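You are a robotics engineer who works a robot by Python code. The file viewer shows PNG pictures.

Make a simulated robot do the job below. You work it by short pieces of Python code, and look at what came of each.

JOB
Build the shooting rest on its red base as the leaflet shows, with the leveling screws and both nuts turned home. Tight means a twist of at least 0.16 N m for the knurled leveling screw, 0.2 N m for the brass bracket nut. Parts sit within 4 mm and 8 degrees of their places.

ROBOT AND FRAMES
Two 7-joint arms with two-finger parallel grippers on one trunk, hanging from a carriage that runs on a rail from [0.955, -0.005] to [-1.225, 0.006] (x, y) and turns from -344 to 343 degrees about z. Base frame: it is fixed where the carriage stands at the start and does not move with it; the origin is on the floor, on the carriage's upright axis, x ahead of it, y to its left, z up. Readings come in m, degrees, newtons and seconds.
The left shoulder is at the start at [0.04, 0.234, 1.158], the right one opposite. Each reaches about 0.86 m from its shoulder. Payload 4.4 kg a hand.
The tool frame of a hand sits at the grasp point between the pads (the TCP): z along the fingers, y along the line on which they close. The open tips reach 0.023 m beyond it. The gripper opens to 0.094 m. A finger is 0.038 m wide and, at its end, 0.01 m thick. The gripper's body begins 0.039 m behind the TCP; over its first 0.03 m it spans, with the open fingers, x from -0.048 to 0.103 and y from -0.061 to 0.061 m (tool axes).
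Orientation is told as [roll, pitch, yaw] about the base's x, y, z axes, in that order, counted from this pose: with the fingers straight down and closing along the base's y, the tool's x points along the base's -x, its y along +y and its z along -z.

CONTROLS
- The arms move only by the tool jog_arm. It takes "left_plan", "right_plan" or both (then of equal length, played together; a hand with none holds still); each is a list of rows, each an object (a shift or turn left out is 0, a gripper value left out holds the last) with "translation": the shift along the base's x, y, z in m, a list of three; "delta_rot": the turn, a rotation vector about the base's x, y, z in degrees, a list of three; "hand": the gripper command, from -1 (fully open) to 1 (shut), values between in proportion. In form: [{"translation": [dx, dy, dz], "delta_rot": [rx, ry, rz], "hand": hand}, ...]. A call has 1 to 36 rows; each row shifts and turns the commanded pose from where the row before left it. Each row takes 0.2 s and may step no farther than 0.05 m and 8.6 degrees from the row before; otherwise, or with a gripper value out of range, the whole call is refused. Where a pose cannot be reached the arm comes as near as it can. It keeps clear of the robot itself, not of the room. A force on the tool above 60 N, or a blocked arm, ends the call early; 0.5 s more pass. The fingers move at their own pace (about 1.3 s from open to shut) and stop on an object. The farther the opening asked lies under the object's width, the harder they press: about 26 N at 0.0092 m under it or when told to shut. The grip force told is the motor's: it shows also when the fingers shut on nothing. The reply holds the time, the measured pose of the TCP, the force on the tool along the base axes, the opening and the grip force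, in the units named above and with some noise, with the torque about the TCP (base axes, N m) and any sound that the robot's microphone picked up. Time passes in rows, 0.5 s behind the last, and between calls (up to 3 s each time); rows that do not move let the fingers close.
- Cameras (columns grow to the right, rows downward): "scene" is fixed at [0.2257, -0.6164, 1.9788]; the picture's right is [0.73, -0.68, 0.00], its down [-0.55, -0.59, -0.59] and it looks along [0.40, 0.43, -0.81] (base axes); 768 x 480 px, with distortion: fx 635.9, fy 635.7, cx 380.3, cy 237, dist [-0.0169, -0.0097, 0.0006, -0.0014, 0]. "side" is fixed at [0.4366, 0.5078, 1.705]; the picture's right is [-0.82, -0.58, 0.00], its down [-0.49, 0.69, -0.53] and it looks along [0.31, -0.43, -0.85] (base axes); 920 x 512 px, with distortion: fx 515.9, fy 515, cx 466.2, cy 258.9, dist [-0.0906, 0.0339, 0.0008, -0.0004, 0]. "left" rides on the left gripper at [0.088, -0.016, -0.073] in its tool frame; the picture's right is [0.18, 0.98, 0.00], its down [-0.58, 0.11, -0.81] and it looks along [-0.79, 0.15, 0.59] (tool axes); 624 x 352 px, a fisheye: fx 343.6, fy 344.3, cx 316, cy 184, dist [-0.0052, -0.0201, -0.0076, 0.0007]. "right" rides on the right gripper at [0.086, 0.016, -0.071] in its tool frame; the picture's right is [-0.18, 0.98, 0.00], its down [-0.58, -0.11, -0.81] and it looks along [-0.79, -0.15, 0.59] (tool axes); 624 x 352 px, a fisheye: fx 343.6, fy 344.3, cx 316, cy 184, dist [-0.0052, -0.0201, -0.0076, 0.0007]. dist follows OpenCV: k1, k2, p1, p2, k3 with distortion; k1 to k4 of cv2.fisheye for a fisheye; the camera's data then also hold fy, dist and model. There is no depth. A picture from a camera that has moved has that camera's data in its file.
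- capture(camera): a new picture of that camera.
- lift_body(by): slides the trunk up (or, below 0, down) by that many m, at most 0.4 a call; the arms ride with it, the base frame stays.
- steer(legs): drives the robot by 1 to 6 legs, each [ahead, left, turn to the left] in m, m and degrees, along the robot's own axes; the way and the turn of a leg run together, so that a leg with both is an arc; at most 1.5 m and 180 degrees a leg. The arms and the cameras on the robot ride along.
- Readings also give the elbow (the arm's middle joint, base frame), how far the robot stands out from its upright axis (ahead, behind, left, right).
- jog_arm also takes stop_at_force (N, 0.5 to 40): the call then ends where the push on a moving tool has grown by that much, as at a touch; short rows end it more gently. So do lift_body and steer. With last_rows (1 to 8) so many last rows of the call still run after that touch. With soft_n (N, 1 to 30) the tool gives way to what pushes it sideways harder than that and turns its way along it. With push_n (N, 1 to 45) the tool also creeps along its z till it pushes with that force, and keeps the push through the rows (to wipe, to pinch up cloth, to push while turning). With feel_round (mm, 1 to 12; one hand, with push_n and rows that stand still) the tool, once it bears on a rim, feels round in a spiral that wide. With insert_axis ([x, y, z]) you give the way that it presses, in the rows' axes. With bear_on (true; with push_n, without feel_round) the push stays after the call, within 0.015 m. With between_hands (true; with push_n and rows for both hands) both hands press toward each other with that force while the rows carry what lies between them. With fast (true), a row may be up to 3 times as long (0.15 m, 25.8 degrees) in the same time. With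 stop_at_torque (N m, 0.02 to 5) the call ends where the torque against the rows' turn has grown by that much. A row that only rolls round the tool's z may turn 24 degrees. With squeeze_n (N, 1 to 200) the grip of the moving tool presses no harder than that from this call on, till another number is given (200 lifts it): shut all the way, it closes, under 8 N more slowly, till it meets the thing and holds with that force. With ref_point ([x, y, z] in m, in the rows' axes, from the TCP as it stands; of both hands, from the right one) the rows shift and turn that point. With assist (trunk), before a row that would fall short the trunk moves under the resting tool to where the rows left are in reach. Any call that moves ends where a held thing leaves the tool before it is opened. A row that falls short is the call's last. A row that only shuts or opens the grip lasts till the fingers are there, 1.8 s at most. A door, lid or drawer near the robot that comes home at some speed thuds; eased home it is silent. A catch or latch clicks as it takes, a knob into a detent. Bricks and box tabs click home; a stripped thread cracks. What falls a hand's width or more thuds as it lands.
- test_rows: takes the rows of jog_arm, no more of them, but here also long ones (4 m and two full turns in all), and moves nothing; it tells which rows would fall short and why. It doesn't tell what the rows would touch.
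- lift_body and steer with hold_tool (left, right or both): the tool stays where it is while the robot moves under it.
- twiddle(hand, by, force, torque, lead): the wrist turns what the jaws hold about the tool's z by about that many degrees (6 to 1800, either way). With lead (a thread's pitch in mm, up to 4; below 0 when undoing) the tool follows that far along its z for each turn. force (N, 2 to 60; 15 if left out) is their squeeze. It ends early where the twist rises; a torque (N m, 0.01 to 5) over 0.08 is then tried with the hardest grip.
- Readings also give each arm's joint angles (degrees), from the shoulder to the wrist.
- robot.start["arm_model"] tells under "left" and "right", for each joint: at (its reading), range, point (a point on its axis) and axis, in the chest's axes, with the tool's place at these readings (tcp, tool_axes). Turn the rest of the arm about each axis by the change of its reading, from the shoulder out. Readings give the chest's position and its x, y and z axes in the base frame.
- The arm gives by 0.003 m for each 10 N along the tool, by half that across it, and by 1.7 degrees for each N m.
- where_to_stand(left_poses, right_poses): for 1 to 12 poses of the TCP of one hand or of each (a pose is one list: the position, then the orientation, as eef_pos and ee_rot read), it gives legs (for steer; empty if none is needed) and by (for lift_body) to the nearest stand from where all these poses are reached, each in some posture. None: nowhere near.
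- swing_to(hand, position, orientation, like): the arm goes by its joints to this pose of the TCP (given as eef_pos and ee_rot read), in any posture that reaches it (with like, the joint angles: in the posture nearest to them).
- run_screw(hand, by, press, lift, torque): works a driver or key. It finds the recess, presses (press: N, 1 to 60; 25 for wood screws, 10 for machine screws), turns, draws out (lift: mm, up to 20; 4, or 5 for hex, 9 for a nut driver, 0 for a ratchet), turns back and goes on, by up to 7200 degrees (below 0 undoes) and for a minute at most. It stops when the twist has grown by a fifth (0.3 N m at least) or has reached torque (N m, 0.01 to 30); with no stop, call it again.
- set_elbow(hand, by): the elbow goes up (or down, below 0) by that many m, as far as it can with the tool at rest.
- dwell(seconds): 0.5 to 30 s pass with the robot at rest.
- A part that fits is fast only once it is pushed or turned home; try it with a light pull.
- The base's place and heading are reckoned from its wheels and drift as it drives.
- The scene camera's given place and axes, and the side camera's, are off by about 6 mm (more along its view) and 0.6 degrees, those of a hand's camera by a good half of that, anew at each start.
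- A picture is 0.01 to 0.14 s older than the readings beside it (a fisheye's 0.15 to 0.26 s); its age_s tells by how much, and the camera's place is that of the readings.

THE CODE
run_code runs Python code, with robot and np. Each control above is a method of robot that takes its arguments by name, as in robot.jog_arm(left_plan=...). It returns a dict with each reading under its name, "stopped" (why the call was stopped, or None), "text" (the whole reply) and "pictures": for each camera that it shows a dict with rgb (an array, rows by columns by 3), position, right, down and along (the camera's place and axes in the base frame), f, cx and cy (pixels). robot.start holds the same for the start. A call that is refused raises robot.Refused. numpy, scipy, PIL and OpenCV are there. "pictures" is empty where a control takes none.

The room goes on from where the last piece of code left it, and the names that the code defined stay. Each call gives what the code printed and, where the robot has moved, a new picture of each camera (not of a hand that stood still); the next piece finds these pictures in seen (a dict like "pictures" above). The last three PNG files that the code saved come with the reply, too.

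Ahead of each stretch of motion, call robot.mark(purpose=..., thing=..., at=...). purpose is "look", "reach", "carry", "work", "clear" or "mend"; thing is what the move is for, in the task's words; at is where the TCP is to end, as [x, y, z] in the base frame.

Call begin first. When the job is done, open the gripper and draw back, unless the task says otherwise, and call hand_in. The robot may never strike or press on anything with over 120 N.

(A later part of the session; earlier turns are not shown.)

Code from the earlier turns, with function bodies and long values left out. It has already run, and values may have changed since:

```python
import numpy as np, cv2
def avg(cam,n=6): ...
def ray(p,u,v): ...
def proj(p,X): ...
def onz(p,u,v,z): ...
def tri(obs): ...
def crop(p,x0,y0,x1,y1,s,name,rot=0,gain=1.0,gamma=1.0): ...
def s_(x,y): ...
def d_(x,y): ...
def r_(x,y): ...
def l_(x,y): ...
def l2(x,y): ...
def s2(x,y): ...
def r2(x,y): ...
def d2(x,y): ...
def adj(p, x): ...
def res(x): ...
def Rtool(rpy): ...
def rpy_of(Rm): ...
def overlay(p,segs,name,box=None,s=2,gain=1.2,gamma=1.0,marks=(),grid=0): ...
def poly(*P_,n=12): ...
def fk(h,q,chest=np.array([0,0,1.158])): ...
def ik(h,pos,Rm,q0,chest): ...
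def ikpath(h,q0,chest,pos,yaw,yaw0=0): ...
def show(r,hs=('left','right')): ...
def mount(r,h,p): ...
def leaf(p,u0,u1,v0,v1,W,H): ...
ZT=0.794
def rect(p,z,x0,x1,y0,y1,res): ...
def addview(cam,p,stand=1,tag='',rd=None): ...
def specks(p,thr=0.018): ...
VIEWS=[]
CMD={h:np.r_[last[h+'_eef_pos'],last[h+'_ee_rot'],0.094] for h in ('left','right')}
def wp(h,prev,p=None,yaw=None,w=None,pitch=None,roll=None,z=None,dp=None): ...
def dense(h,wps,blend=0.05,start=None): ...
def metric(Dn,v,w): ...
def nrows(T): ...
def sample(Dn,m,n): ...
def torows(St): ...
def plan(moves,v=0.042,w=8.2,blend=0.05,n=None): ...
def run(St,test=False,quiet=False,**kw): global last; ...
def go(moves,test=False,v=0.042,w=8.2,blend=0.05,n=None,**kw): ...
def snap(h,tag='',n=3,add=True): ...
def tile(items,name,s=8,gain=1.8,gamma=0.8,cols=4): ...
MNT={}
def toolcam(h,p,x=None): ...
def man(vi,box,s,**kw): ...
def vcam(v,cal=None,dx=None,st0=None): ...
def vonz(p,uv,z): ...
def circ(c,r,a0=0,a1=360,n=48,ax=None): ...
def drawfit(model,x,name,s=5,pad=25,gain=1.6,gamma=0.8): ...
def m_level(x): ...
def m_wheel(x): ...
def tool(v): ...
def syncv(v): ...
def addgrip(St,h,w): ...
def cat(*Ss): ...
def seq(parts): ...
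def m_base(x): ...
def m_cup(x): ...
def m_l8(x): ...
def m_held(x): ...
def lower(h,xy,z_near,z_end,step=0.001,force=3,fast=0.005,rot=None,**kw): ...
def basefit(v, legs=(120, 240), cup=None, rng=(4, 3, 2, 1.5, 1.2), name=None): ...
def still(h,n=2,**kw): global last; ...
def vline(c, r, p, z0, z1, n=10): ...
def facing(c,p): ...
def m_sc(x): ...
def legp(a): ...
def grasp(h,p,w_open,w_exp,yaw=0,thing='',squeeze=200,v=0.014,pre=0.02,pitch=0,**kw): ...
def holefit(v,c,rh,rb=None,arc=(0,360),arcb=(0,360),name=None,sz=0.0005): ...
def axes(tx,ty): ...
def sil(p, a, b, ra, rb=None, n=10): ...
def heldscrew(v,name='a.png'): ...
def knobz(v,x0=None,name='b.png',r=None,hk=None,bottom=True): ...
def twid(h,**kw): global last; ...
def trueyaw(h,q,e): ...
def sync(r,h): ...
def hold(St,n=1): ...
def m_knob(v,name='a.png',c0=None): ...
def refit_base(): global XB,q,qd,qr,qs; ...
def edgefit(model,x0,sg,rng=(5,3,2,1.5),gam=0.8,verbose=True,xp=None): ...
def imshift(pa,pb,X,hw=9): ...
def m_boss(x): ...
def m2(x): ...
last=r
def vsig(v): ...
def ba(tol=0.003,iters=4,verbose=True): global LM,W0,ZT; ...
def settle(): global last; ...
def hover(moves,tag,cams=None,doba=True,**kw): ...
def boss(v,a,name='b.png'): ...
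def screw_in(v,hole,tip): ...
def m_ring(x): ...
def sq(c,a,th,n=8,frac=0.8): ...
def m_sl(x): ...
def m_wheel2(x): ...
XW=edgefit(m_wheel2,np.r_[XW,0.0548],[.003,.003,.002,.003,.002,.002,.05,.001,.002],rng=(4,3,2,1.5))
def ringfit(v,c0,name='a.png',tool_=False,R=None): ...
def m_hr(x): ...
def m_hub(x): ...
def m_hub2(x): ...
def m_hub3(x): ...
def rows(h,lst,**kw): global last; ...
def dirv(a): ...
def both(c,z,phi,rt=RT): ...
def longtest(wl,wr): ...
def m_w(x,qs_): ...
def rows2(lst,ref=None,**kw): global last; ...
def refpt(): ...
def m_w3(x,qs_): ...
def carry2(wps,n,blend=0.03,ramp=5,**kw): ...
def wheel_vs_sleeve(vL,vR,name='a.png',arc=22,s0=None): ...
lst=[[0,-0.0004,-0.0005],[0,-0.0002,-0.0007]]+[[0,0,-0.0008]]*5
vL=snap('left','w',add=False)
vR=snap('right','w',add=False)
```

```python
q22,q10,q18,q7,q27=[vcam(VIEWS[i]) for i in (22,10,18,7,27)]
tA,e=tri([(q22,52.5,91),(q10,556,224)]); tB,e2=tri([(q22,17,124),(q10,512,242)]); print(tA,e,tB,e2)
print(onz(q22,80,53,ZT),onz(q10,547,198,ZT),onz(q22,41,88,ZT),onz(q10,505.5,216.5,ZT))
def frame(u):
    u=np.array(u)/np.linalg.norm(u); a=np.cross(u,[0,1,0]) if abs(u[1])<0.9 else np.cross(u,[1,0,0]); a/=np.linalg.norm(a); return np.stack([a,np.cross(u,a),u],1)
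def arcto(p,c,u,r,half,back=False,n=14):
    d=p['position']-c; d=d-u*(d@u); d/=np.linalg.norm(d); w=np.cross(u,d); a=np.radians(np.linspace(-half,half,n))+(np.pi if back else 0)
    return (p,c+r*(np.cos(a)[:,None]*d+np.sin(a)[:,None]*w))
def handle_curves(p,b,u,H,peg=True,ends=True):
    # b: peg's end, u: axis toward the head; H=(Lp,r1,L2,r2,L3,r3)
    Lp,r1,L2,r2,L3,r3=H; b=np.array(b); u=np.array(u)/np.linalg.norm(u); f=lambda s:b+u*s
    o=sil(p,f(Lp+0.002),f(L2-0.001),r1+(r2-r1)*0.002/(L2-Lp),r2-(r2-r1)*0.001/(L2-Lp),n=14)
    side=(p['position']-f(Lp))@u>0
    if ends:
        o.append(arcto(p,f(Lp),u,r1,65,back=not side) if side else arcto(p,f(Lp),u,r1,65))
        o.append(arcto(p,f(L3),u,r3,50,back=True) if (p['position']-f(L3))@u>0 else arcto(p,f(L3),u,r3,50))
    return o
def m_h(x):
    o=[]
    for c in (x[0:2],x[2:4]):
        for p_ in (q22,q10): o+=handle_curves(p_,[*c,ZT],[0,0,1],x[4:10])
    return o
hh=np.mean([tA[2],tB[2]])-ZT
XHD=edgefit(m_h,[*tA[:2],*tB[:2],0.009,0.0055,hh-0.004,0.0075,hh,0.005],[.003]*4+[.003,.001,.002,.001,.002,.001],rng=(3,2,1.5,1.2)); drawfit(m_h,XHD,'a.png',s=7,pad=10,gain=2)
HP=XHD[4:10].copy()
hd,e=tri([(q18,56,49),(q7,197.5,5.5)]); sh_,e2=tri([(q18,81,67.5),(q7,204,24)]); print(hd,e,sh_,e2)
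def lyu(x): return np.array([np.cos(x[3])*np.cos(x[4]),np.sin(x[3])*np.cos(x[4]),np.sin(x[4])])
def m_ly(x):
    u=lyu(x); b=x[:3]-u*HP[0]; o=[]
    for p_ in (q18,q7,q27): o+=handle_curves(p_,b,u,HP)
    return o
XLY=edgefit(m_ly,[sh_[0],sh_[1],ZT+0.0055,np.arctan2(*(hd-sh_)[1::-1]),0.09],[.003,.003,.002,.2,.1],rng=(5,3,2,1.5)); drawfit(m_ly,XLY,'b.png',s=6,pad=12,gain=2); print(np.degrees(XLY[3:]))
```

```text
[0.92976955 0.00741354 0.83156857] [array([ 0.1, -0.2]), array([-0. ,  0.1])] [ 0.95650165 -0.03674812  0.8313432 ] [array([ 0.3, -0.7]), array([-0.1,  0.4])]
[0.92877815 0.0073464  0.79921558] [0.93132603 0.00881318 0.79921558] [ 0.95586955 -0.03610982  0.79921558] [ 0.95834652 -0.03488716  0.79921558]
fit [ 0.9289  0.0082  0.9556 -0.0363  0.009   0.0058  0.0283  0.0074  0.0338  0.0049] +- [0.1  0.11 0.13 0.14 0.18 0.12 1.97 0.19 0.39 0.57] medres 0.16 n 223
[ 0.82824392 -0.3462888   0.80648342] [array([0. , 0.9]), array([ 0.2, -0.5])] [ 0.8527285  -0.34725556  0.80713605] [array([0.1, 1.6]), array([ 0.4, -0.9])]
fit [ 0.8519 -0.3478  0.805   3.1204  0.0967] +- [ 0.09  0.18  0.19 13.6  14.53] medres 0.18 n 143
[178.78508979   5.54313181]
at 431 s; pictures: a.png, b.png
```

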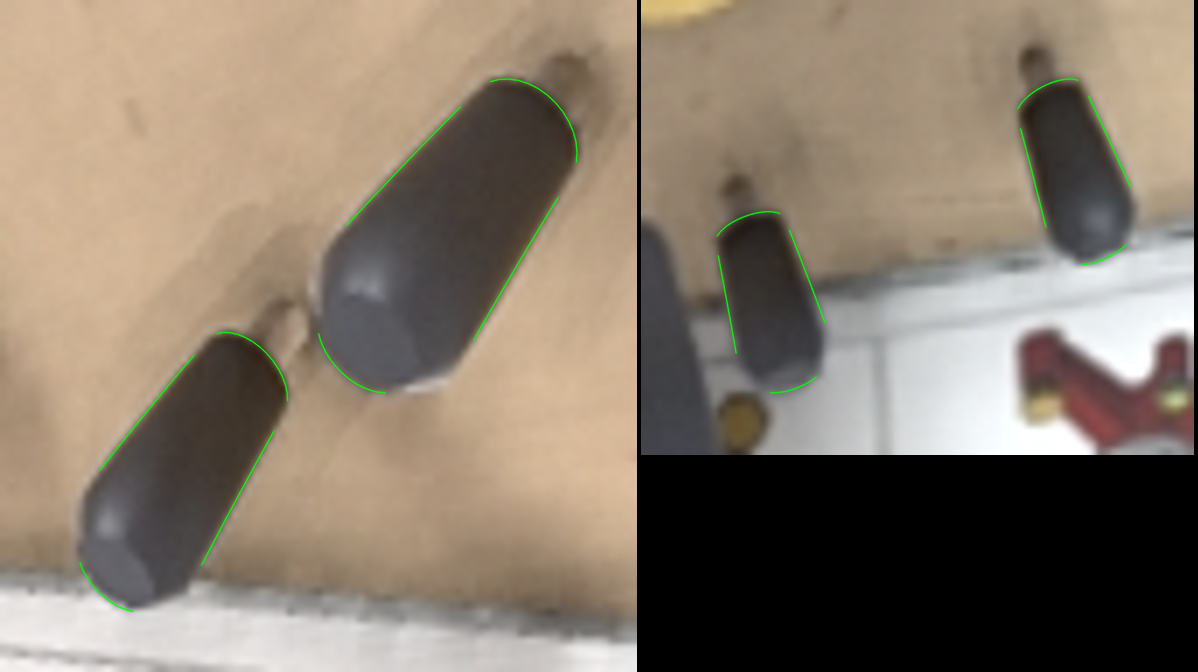

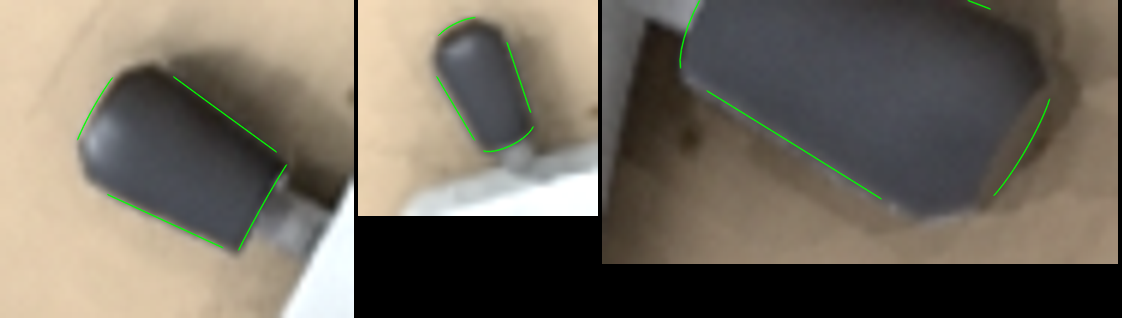

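```python
uo=dirv(170)
robot.mark(purpose='clear',thing='handwheel',at=[0.61,0.082,0.915])
L0,R0_=CMD['left'].copy(),CMD['right'].copy()
r=go({'left':[dict(dp=[*(0.011*uo),0.002]),dict(dp=[*(0.002*uo),0.034])],'right':[dict(dp=[*(-0.011*uo),0.002]),dict(dp=[*(-0.002*uo),0.034])]},v=0.012,blend=0.003)
for h in ('left','right'): sync(r,h)
hA,hB=XHD[0:2].copy(),XHD[2:4].copy()
mv={'left':[dict(p=[0.64,0.10,0.945],roll=0,pitch=0,w=0.032),dict(p=[0.70,0.10,0.945],yaw=-5),dict(p=[hA[0],hA[1],0.925],yaw=0),dict(z=0.875)],
    'right':[dict(p=[0.775,-0.03,0.935],roll=0,pitch=0,yaw=-172,w=0.034),dict(p=[0.81,-0.30,0.93],yaw=-70),dict(p=[0.828,-0.3473,0.90],yaw=-15),dict(z=0.862,yaw=-1.2)]}
St=plan(mv,blend=0.04); run(St,test=True)
for i in range(0,len(St['left']),3): print(St['left'][i,:3].round(3),St['right'][i,[0,1,2,5]].round(3),np.linalg.norm((St['left']-St['right'])[i,:3]).round(3))
```

```text
t 431.8 stopped: stopped in row 4 (right hand): the held thing left the tool; the commanded pose is now the measured one
  left [0.6178, 0.0812, 0.8814] [-0.1, 0.4, -9.7] F [-0.2, -0.5, -0.7] M [0.01, -0.01, 0.0] w 0.0597 gf 0.3 q [79.6, 31.9, -101.3, 131.7, -107.6, 83.5, -87.6]
  right [0.7461, 0.0601, 0.8814] [-0.2, 0.2, 170.5] F [-0.5, 0.2, 0.1] M [0.02, 0.0, -0.02] w 0.0604 gf 0.0 q [72.2, 8.2, -86.5, 93.2, -107.8, 91.6, 93.3]
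   left joints allow a turn about the tool's z of: [90.0, -270.0] | right joints allow a turn about the tool's z of: [90.0, -260.0] | stopped in row 4 (right hand): the held thing left the tool; the commanded pose is now the measured one
   err left [  8.7  -0.2 -32.6]
   synced left
   err right [ -9.6   4.5 -33.3]
   synced right
25 rows every row is in reach
[0.618 0.081 0.881] [   0.746    0.06     0.881 -189.5  ] 0.13
[0.63  0.092 0.917] [   0.77    -0.017    0.925 -173.781] 0.178
[0.669 0.1   0.945] [   0.783   -0.09     0.934 -149.417] 0.221
[0.72  0.091 0.943] [   0.791   -0.154    0.933 -125.052] 0.256
[0.769 0.072 0.939] [   0.799   -0.219    0.932 -100.688] 0.293
[0.817 0.053 0.935] [  0.808  -0.28    0.929 -76.324] 0.333
[0.865 0.034 0.931] [  0.816  -0.315   0.92  -51.959] 0.352
[0.913 0.015 0.924] [  0.824  -0.336   0.905 -27.595] 0.362
[0.929 0.008 0.881] [ 0.828 -0.347  0.869 -3.907] 0.37
at 432 s; pictures: scene, right, left, side
```

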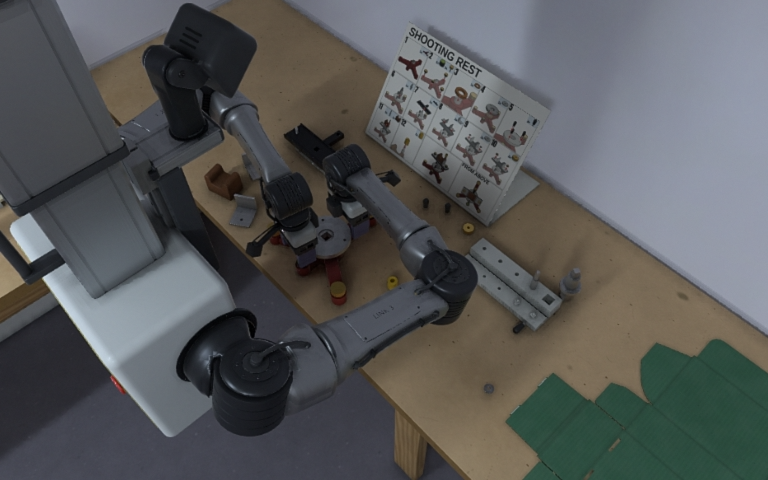

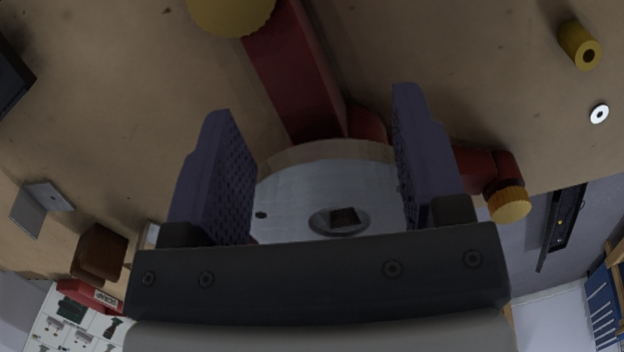

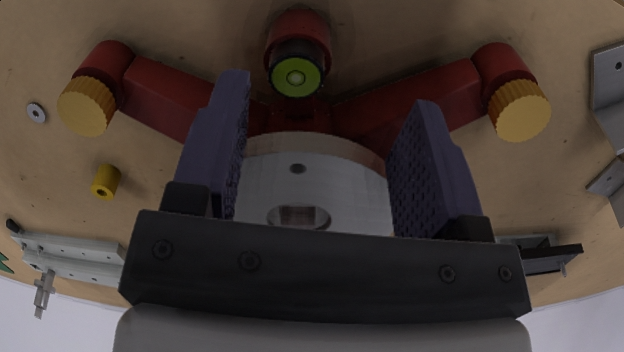

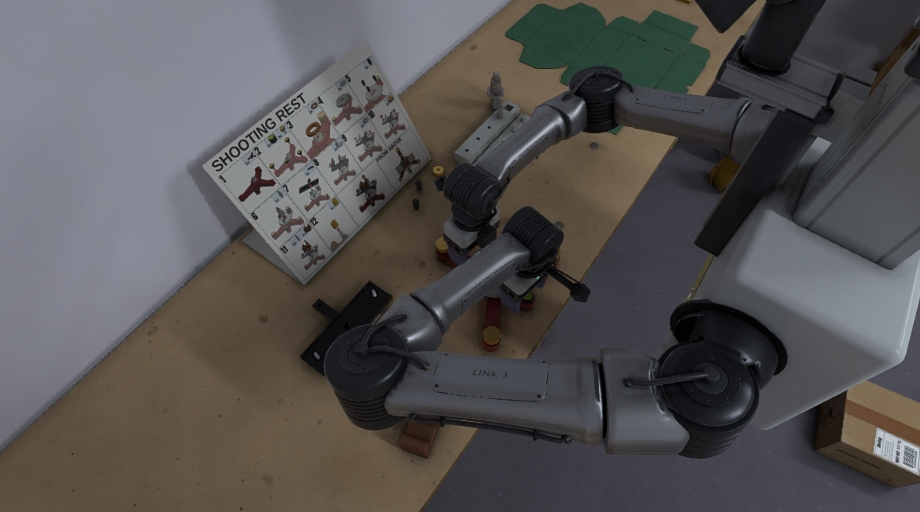

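```python
r=go({'left':[dict(dp=[*(0.005*uo),0.006]),dict(dp=[*(0.001*uo),0.022],roll=0,pitch=0)],'right':[dict(dp=[*(-0.005*uo),0.006]),dict(dp=[*(-0.001*uo),0.022],roll=0,pitch=0)]},v=0.018,blend=0.005,quiet=True)
print(r['stopped'])
robot.mark(purpose='reach',thing='wheel handle',at=[hA[0],hA[1],0.836])
vL,vR=hover(mv,'handle hover',blend=0.04); print(last['left_elbow'],last['right_elbow'])
def upfit(v,c,name='a.png'):
    q=vcam(v); m=lambda x:handle_curves(q,[x[0],x[1],ZT],[0,0,1],HP)
    x=edgefit(m,c,[.002,.002],rng=(5,3,2,1.5)); drawfit(m,x,name,s=7,pad=25,gain=2); return x
hA=upfit(vL,hA)
qv=vcam(vR)
def m_ly2(x):
    u=lyu(x); b=x[:3]-u*HP[0]; o=[]
    for p_ in (q18,q7,qv): o+=handle_curves(p_,b,u,HP)
    return o
XLY=edgefit(m_ly2,XLY,[.002,.002,.0005,.1,.02],rng=(5,3,2,1.5)); drawfit(lambda x:m_ly2(x)[-4:],XLY,'b.png',s=7,pad=25,gain=2); print(np.degrees(XLY[3:]))
```

```text
None
t 438.4 stopped: None
  left [0.929, 0.0103, 0.8754] [0.2, 0.2, -0.2] F [-0.6, -0.3, 0.6] M [-0.01, 0.01, -0.03] w 0.0319 gf 0.0 q [81.0, 5.3, -94.8, 54.2, -94.1, 80.4, -130.2]
  right [0.8292, -0.3489, 0.8619] [0.1, 0.4, -1.2] F [0.3, -0.2, -0.1] M [0.0, 0.01, 0.03] w 0.0341 gf 0.1 q [75.5, 53.7, -90.2, 91.2, -98.7, 78.6, -140.8]
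   left joints allow a turn about the tool's z of: [40.0, -300.0] | right joints allow a turn about the tool's z of: [310.0, -30.0]
   err left [0.1 2.1 0.4]
   err right [ 1.2 -1.6 -0.1]
left [-2.98  0.17 -3.79  0.12 -0.13 -0.45] +- [0.14 0.18 0.23]; right [  0.9   -2.62 -10.05   0.01  -0.34  -0.06] +- [0.11 0.15 0.22]; zt 0.7992 +-0.0002 fa 0.0184 fy 0.0008
34 left handle hover 16 med 0.10 [ 0.32 -0.81  0.06  0.03 -0.03  0.09]
35 right handle hover 8 med 0.17 [ 0.14  0.63  0.32  0.01  0.04 -0.02]
tool left [0.9267 0.0092 0.8762] [ 0.12  0.1  -0.21] vs cmd [-2.2  0.9  1.2] vs read [-2.4 -0.9  0.5]
tool right [ 0.8293 -0.3487  0.8616] [ 0.    0.27 -1.28] vs cmd [ 1.3 -1.4 -0.4] vs read [ 0.1  0.4 -0.5]
[0.6996, 0.2345, 1.0946] [0.5628, -0.5206, 1.094]
fit [0.9287 0.0079] +- [0.08 0.06] medres 0.13 n 56
fit [ 0.8519 -0.3478  0.8049  3.1252  0.0946] +- [ 0.1   0.15  0.15 10.6  10.49] medres 0.24 n 167
[179.06012978   5.41922148]
at 439 s; pictures: scene, right, left, side, a.png, b.png
```

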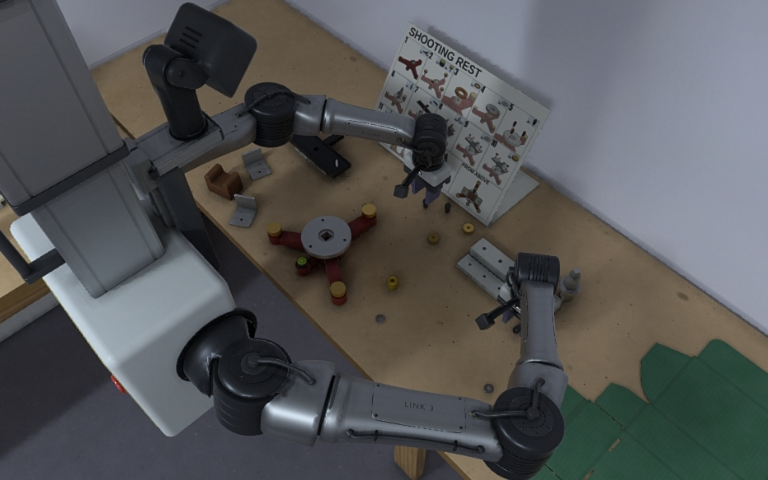

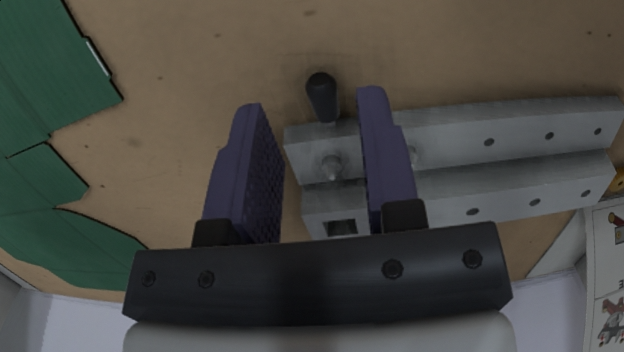

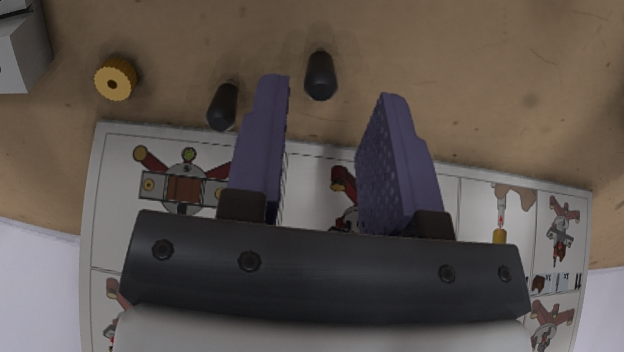

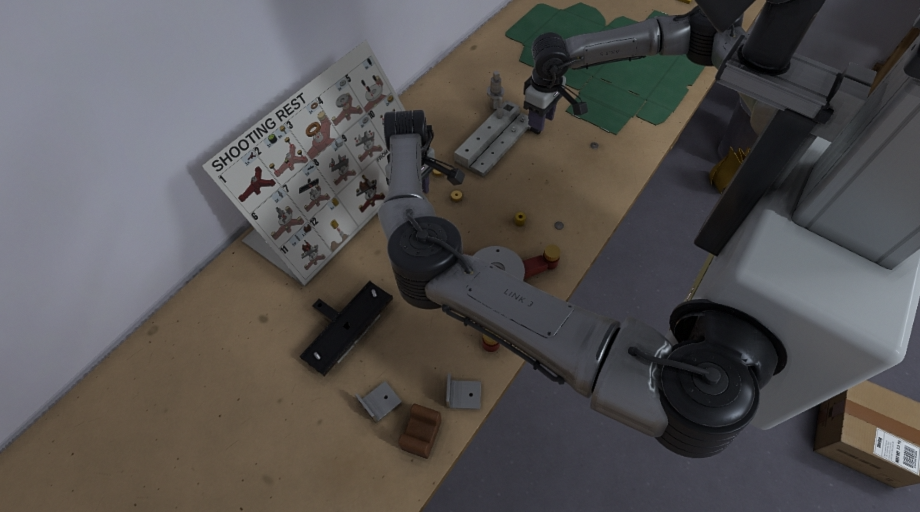

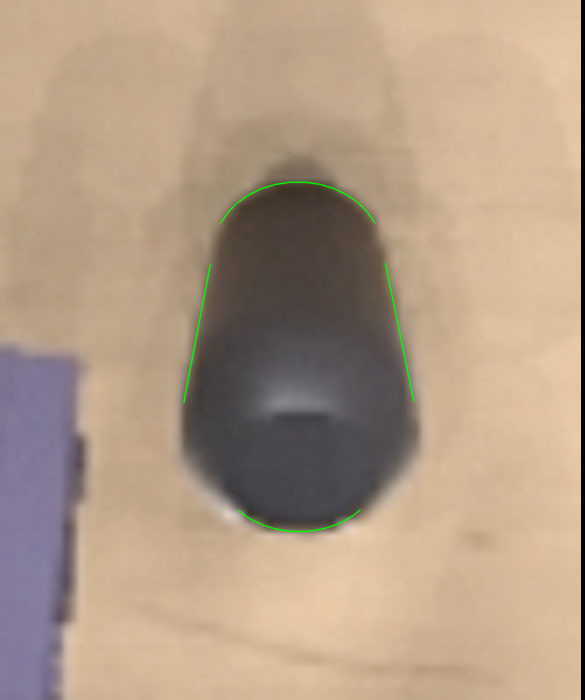

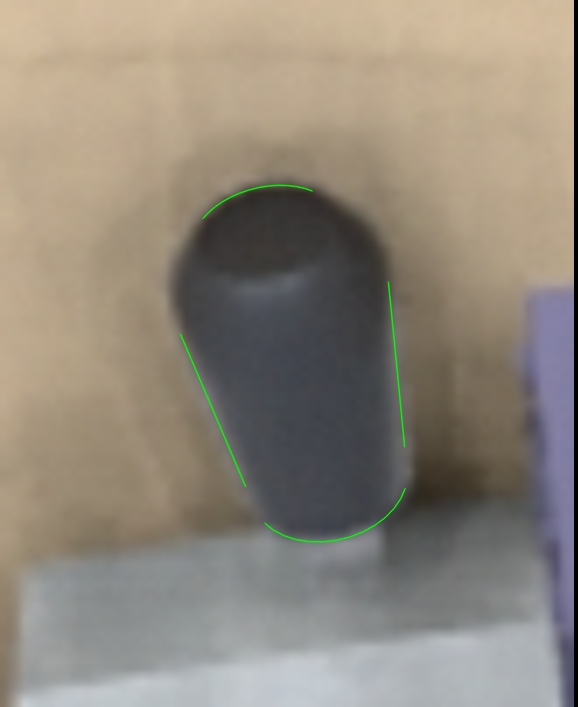

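```python
WT=np.array([0.6820,0.0697,0.8645])
def whole(a): return WT+np.r_[XW[5]*dirv(a),0]
def wheelfit(v,x0,name='b.png',holes=(60,180,300),arcs=None,sz=0.001,rng=(5,3,2,1.5)):
    q=vcam(v); f_=facing(WT,q)
    def m(x):
        c=x[:3]; o=[(q,circ(c+np.r_[XW[5]*dirv(a+np.degrees(x[3])),0],XW[7],n=20)) for a in holes]
        for a0,a1 in (arcs or [(f_-70,f_+70)]): o.append((q,circ(c,XW[3],a0,a1,n=60)))
        o.append((q,circ(c,XW[4],n=50)))
        return o
    x=edgefit(m,x0,[.002,.002,sz,.04],rng=rng); drawfit(m,x,name,s=3.2,pad=10); return x
hp=whole(60)
if grasp('left',[hA[0],hA[1],0.8355],0.028,0.014,yaw=0,thing='wheel handle',pre=0.025):
    robot.mark(purpose='carry',thing='wheel handle',at=[hp[0],hp[1],0.892])
    v=hover({'left':[dict(z=0.925),dict(p=[hp[0],hp[1],0.94]),dict(z=0.910)]},'handle over 60',blend=0.04,v=0.036)
    crop(v['p'],180,0,440,200,4.5,'a.png',gain=1.4,gamma=0.8)
```

```text
t 441.0 stopped: None
  left [0.9299, 0.0055, 0.8354] [-0.2, -0.2, 0.3] F [0.3, 0.6, -0.2] M [0.04, -0.01, -0.01] w 0.0138 gf 26.1 q [77.6, 3.6, -95.8, 50.1, -95.5, 76.8, -131.6]
   left joints allow a turn about the tool's z of: [40.0, -300.0]
   err left [ 1.2 -2.4 -0.1]
grasp ok True
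t 443.8 stopped: None
  left [0.7047, 0.107, 0.9106] [0.1, 0.0, 0.2] F [-0.1, 0.5, 0.5] M [-0.02, 0.0, 0.0] w 0.0138 gf 25.4 q [83.0, 36.0, -96.6, 120.1, -100.3, 83.8, -94.4]
   left joints allow a turn about the tool's z of: [80.0, -270.0]
   err left [1.2 0.  0.6]
left [-2.99  0.18 -3.74  0.12 -0.12 -0.45] +- [0.14 0.18 0.23]; right [  0.89  -2.62 -10.04   0.01  -0.34  -0.06] +- [0.11 0.15 0.22]; zt 0.7992 +-0.0002 fa 0.0184 fy 0.0008
35 right handle hover 8 med 0.17 [ 0.14  0.64  0.32  0.01  0.04 -0.02]
36 left handle over 60 33 med 0.16 [ 0.32 -0.03  0.64  0.04  0.04  0.02]
tool left [0.7029 0.1066 0.9109] [ 0.14 -0.02  0.31] vs cmd [-0.6 -0.4  0.9] vs read [-1.7 -0.1  0.2]
at 444 s; pictures: scene, left, side, a.png
```

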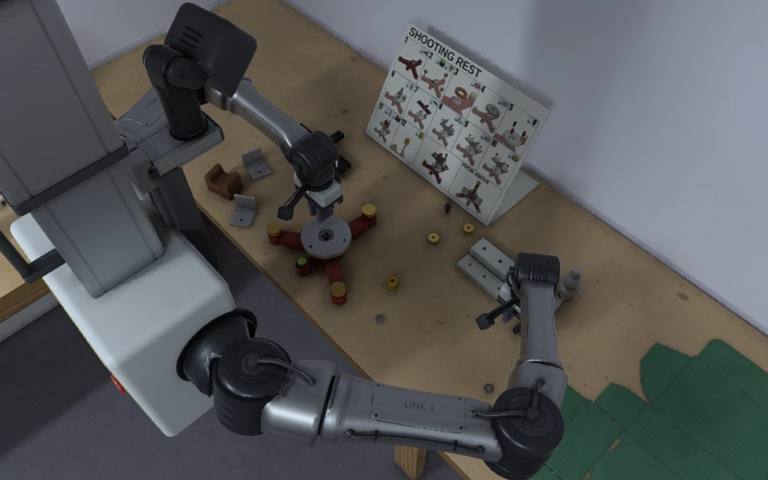

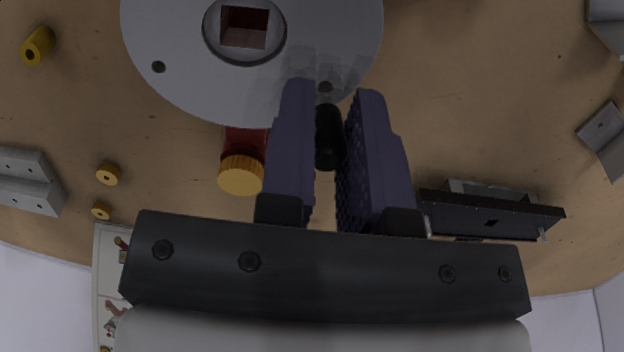

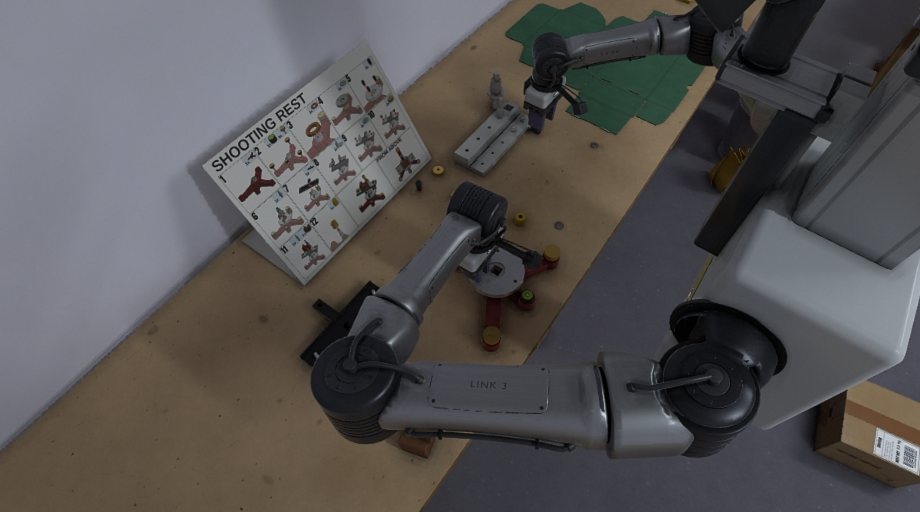

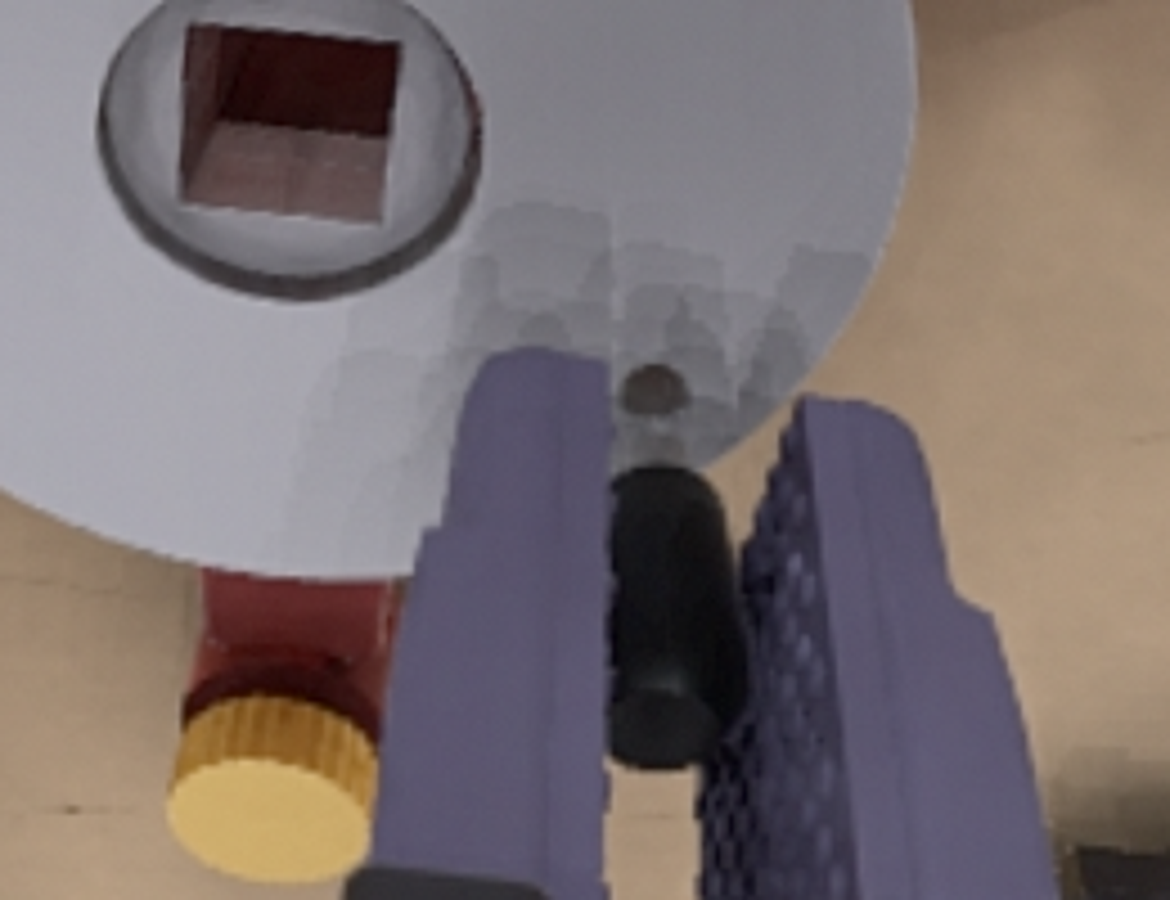

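```python
xw=wheelfit(v,[*WT,0],holes=(60,300),arcs=[(-90,10),(70,110)]); print(np.degrees(xw[3]))
def heldhandle(v,zb,name='a.png',xb=0.0):
    h=v['cam']; qt=toolcam(h,v['p']); Lp,r1,L2,r2,L3,r3=HP
    def m(x):
        u=-axes(x[3],x[4])[:,2]; b=x[:3]; f=lambda s:b+u*s
        s=sil(qt,f(Lp+0.002),f(L2-0.001),r1+(r2-r1)*0.002/(L2-Lp),r2-(r2-r1)*0.001/(L2-Lp),n=14)
        s=[c for c in s if c[1][0][1]*(1 if h=='left' else -1)>0]
        return s+[arcto(qt,f(Lp),u,r1,50,n=20),arcto(qt,f(L3),u,r3,50,back=True),arcto(qt,f(0.0003),u,0.0026,45,n=8)]+sil(qt,f(0.001),f(0.003),0.003,n=5)
    x=edgefit(m,[xb,0,zb,0,0],[.002,.001,.0006,.03,.03],rng=(5,3,2,1.5)); drawfit(m,x,name,s=9,pad=22,gain=2.2,gamma=0.7)
    t,Rt=tool(v); print('tilt',np.degrees(x[3:]).round(1),'peg world',(t+Rt@x[:3]).round(4)); return x
xh_=heldhandle(v,0.0362)
hole=xw[:3]+np.r_[XW[5]*dirv(60+np.degrees(xw[3])),0]; print(hole, holefit(v,hole,XW[7],sz=1e-4))
```

```text
fit [ 0.682   0.0703  0.865  -0.0096] +- [0.07 0.03 0.07 1.71] medres 0.24 n 200
-0.5510482354151072
fit [-0.0007  0.0008  0.0362 -0.0186 -0.0095] +- [ 0.3   0.17  0.46  8.21 11.48] medres 0.25 n 63
tilt [-1.1 -0.5] peg world [0.7036 0.1075 0.8746]
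fit [0.7038 0.1072 0.865 ] +- [0.12 0.1  0.1 ] medres 0.26 n 36
[0.70385718 0.10734271 0.86498882] [0.70379444 0.10723362 0.86498806]
at 444 s; pictures: b.png, a.png
```

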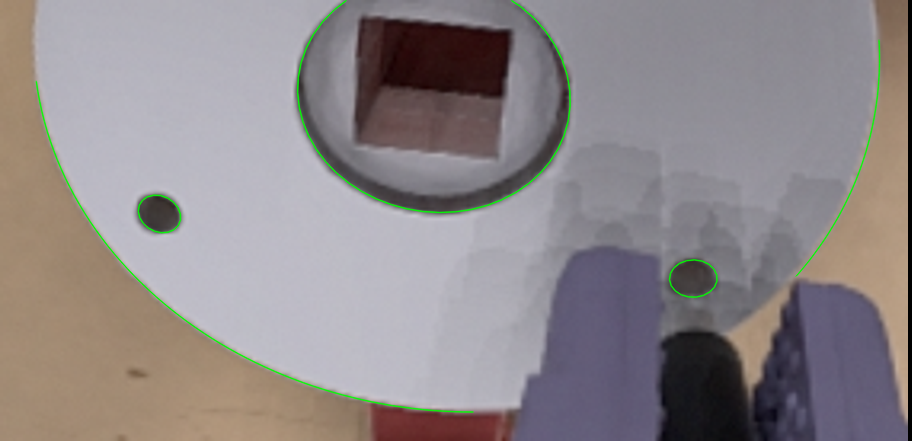

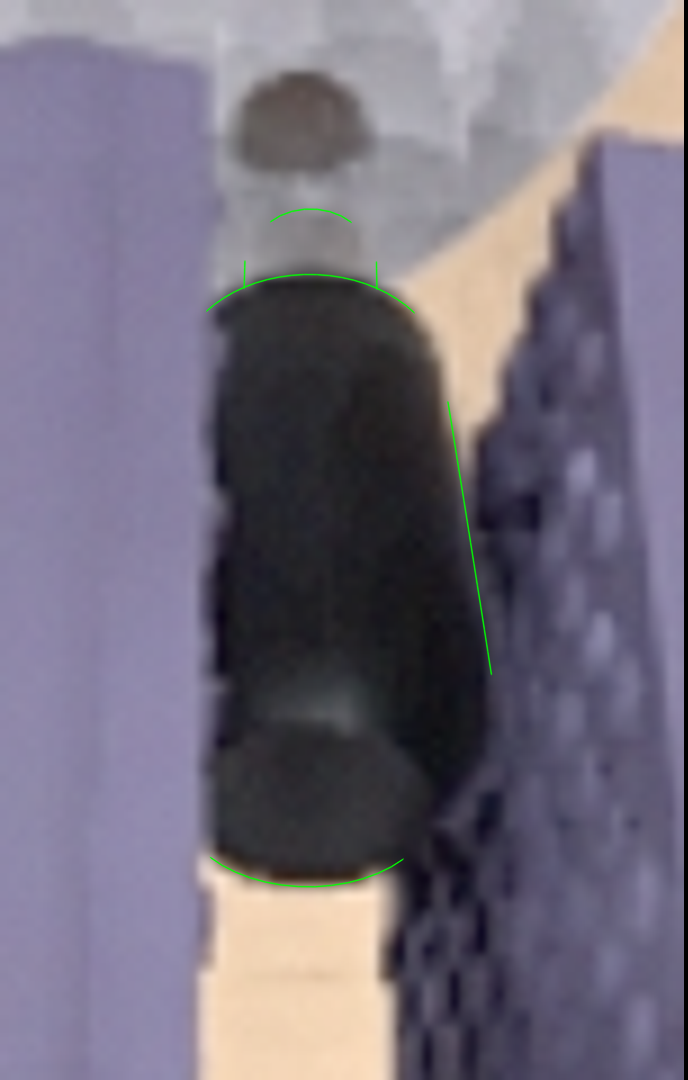

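```python
WT=xw[:3].copy(); WA=np.degrees(xw[3])
def whole(a): return WT+np.r_[XW[5]*dirv(a+WA),0]
c=CMD['left']; z0=hole[2]+xh_[2]
r=lower('left',c[:2]+[0.0002,0.0],z0+0.002,z0-0.0125,step=0.001,force=5,fast=0.004)
print('depth',z0-r['left_eef_pos'][2])
settle(); v=snap('left','h in',add=False); crop(v['p'],260,50,400,190,6,'a.png',gain=2,gamma=0.7)
```

```text
t 446.0 stopped: stopped in row 6 (left hand): the force on the tool changed by as much as was asked; the commanded pose now lies on the row's line, as far along as the tool got
  left [0.7055, 0.1071, 0.9017] [0.1, 0.0, 0.2] F [0.3, 0.1, 0.1] M [0.01, 0.01, -0.01] w 0.0138 gf 26.3 q [82.2, 35.8, -97.0, 119.4, -101.3, 83.2, -94.7]
   left joints allow a turn about the tool's z of: [80.0, -270.0] | stopped in row 6 (left hand): the force on the tool changed by as much as was asked; the commanded pose now lies on the row's line, as far along as the tool got
   err left [ 2.4  0.5 13. ]
   synced left
depth -0.0004673972095032841
at 447 s; pictures: scene, left, side, a.png
```

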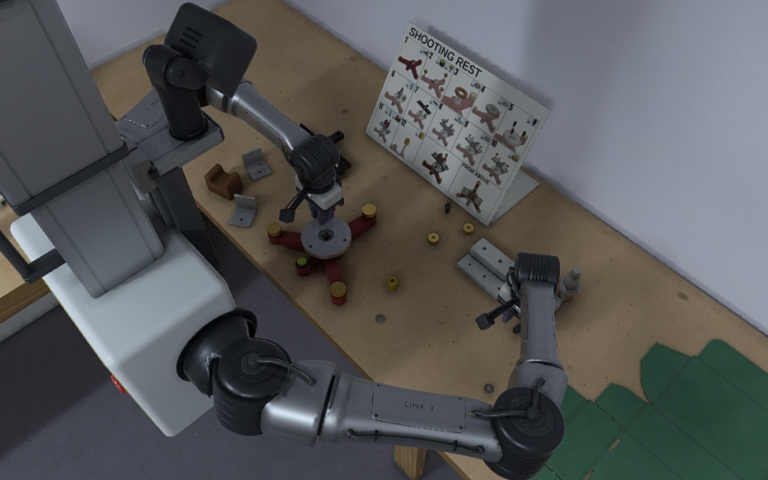

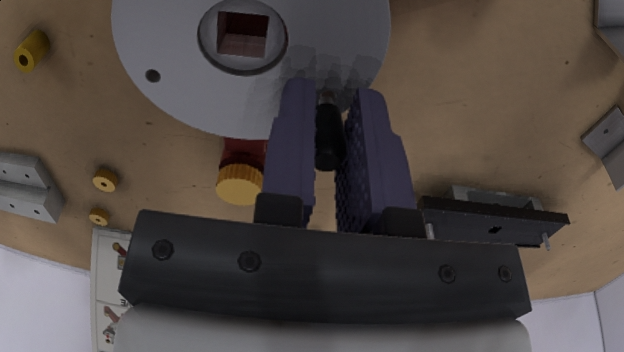

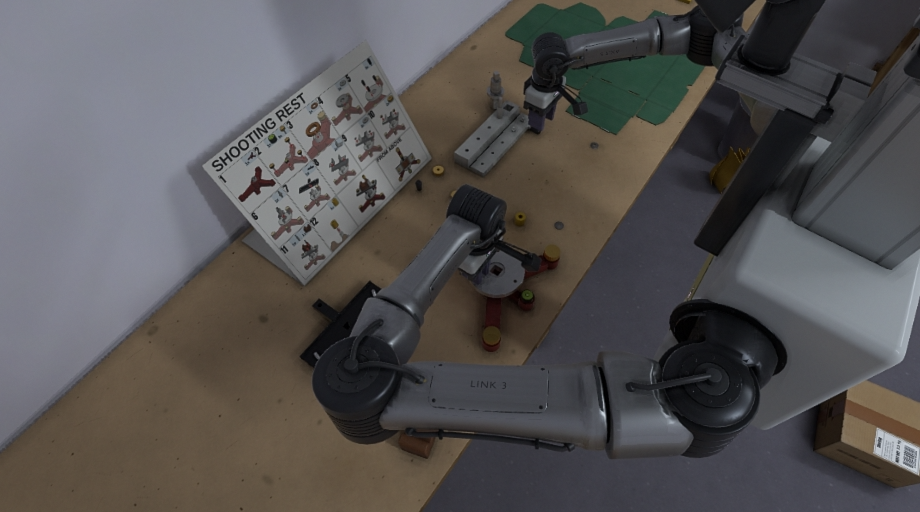

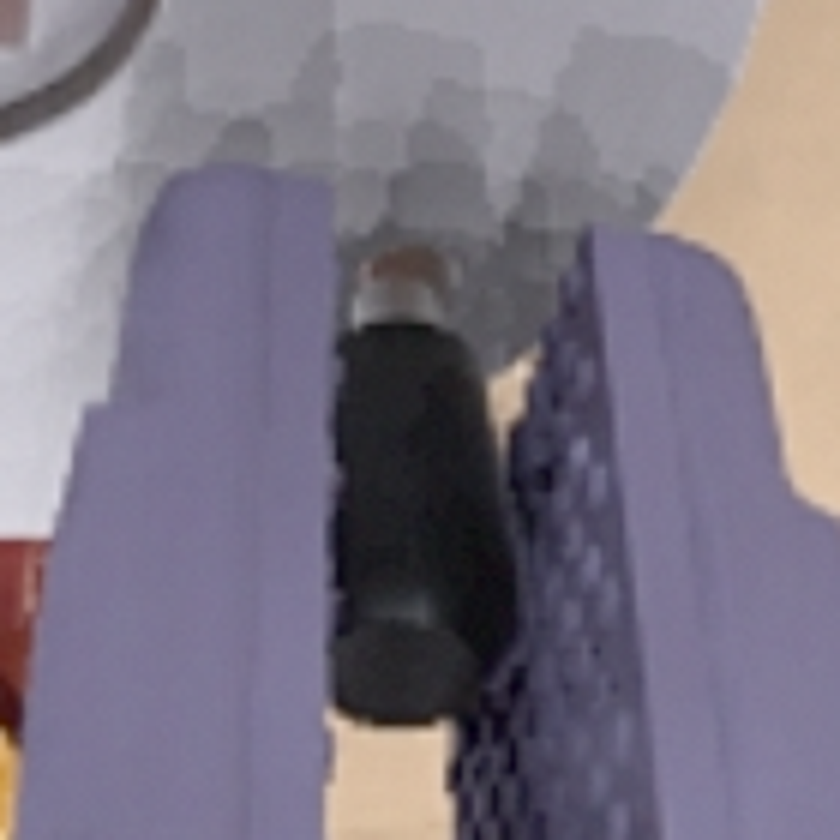

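```python
xw=wheelfit(v,[*WT,np.radians(WA)],holes=(300,),arcs=[(-90,10),(70,110)],sz=0.002)
xh_=heldhandle(v,0.0362)
t,Rt=tool(v); hole=xw[:3]+np.r_[XW[5]*dirv(60+np.degrees(xw[3])),0]; print(np.degrees(xw[3]),hole,((t+Rt@xh_[:3]-hole)*1e3).round(2))
q=vcam(v); overlay(q,[circ(hole,0.0032),circ(t+Rt@xh_[:3],0.003)],'c.png',box=(305,75,350,115),s=18,gain=2,gamma=0.8)
```

```text
fit [ 0.6816  0.0696  0.8648 -0.0093] +- [0.07 0.03 0.07 2.74] medres 0.27 n 177
fit [-0.0006  0.0007  0.0364 -0.0128 -0.0016] +- [ 0.31  0.15  0.46  7.59 12.  ] medres 0.25 n 65
tilt [-0.7 -0.1] peg world [0.7048 0.1059 0.8653]
-0.5310962460460676 [0.70345675 0.10664802 0.86484508] [ 1.36 -0.77  0.49]
at 447 s; pictures: b.png, a.png, c.png
```

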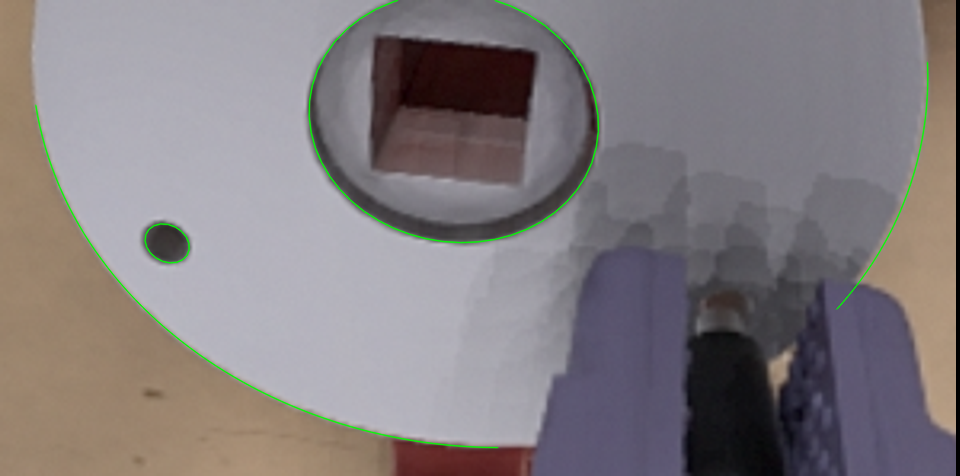

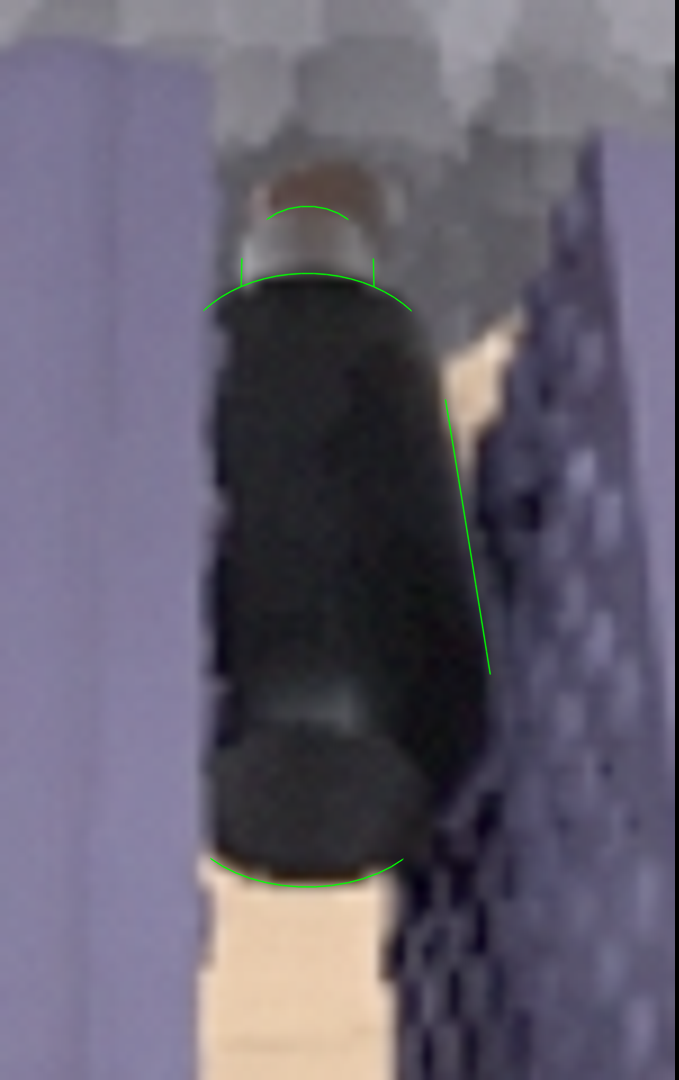

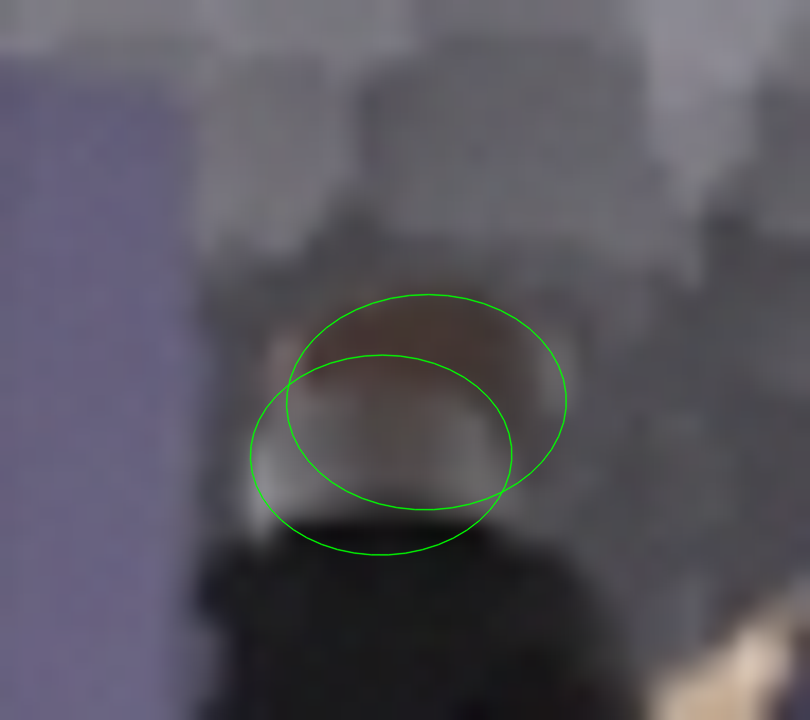

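```python
r=rows('left',[[-0.001,0.0005,0.0003],[-0.0007,0.0004,0]]+[[0,0,-0.001]]*13,stop_at_force=6)
print('depth',z0-r['left_eef_pos'][2])
v=snap('left','h in',add=False); crop(v['p'],260,50,400,190,5,'a.png',gain=2,gamma=0.7)
```

```text
t 450.0 stopped: stopped in row 15 (left hand): the force on the tool changed by as much as was asked; the commanded pose now lies on the row's line, as far along as the tool got
  left [0.7064, 0.106, 0.893] [-0.1, -0.1, 0.2] F [-1.4, 0.5, 0.3] M [-0.06, 0.02, -0.04] w 0.0138 gf 26.2 q [81.3, 35.9, -97.5, 119.3, -102.5, 82.5, -94.6]
   left joints allow a turn about the tool's z of: [80.0, -280.0] | heard: snap | stopped in row 15 (left hand): the force on the tool changed by as much as was asked; the commanded pose now lies on the row's line, as far along as the tool got
depth 0.008232602790496646
at 450 s; pictures: scene, left, side, a.png
```

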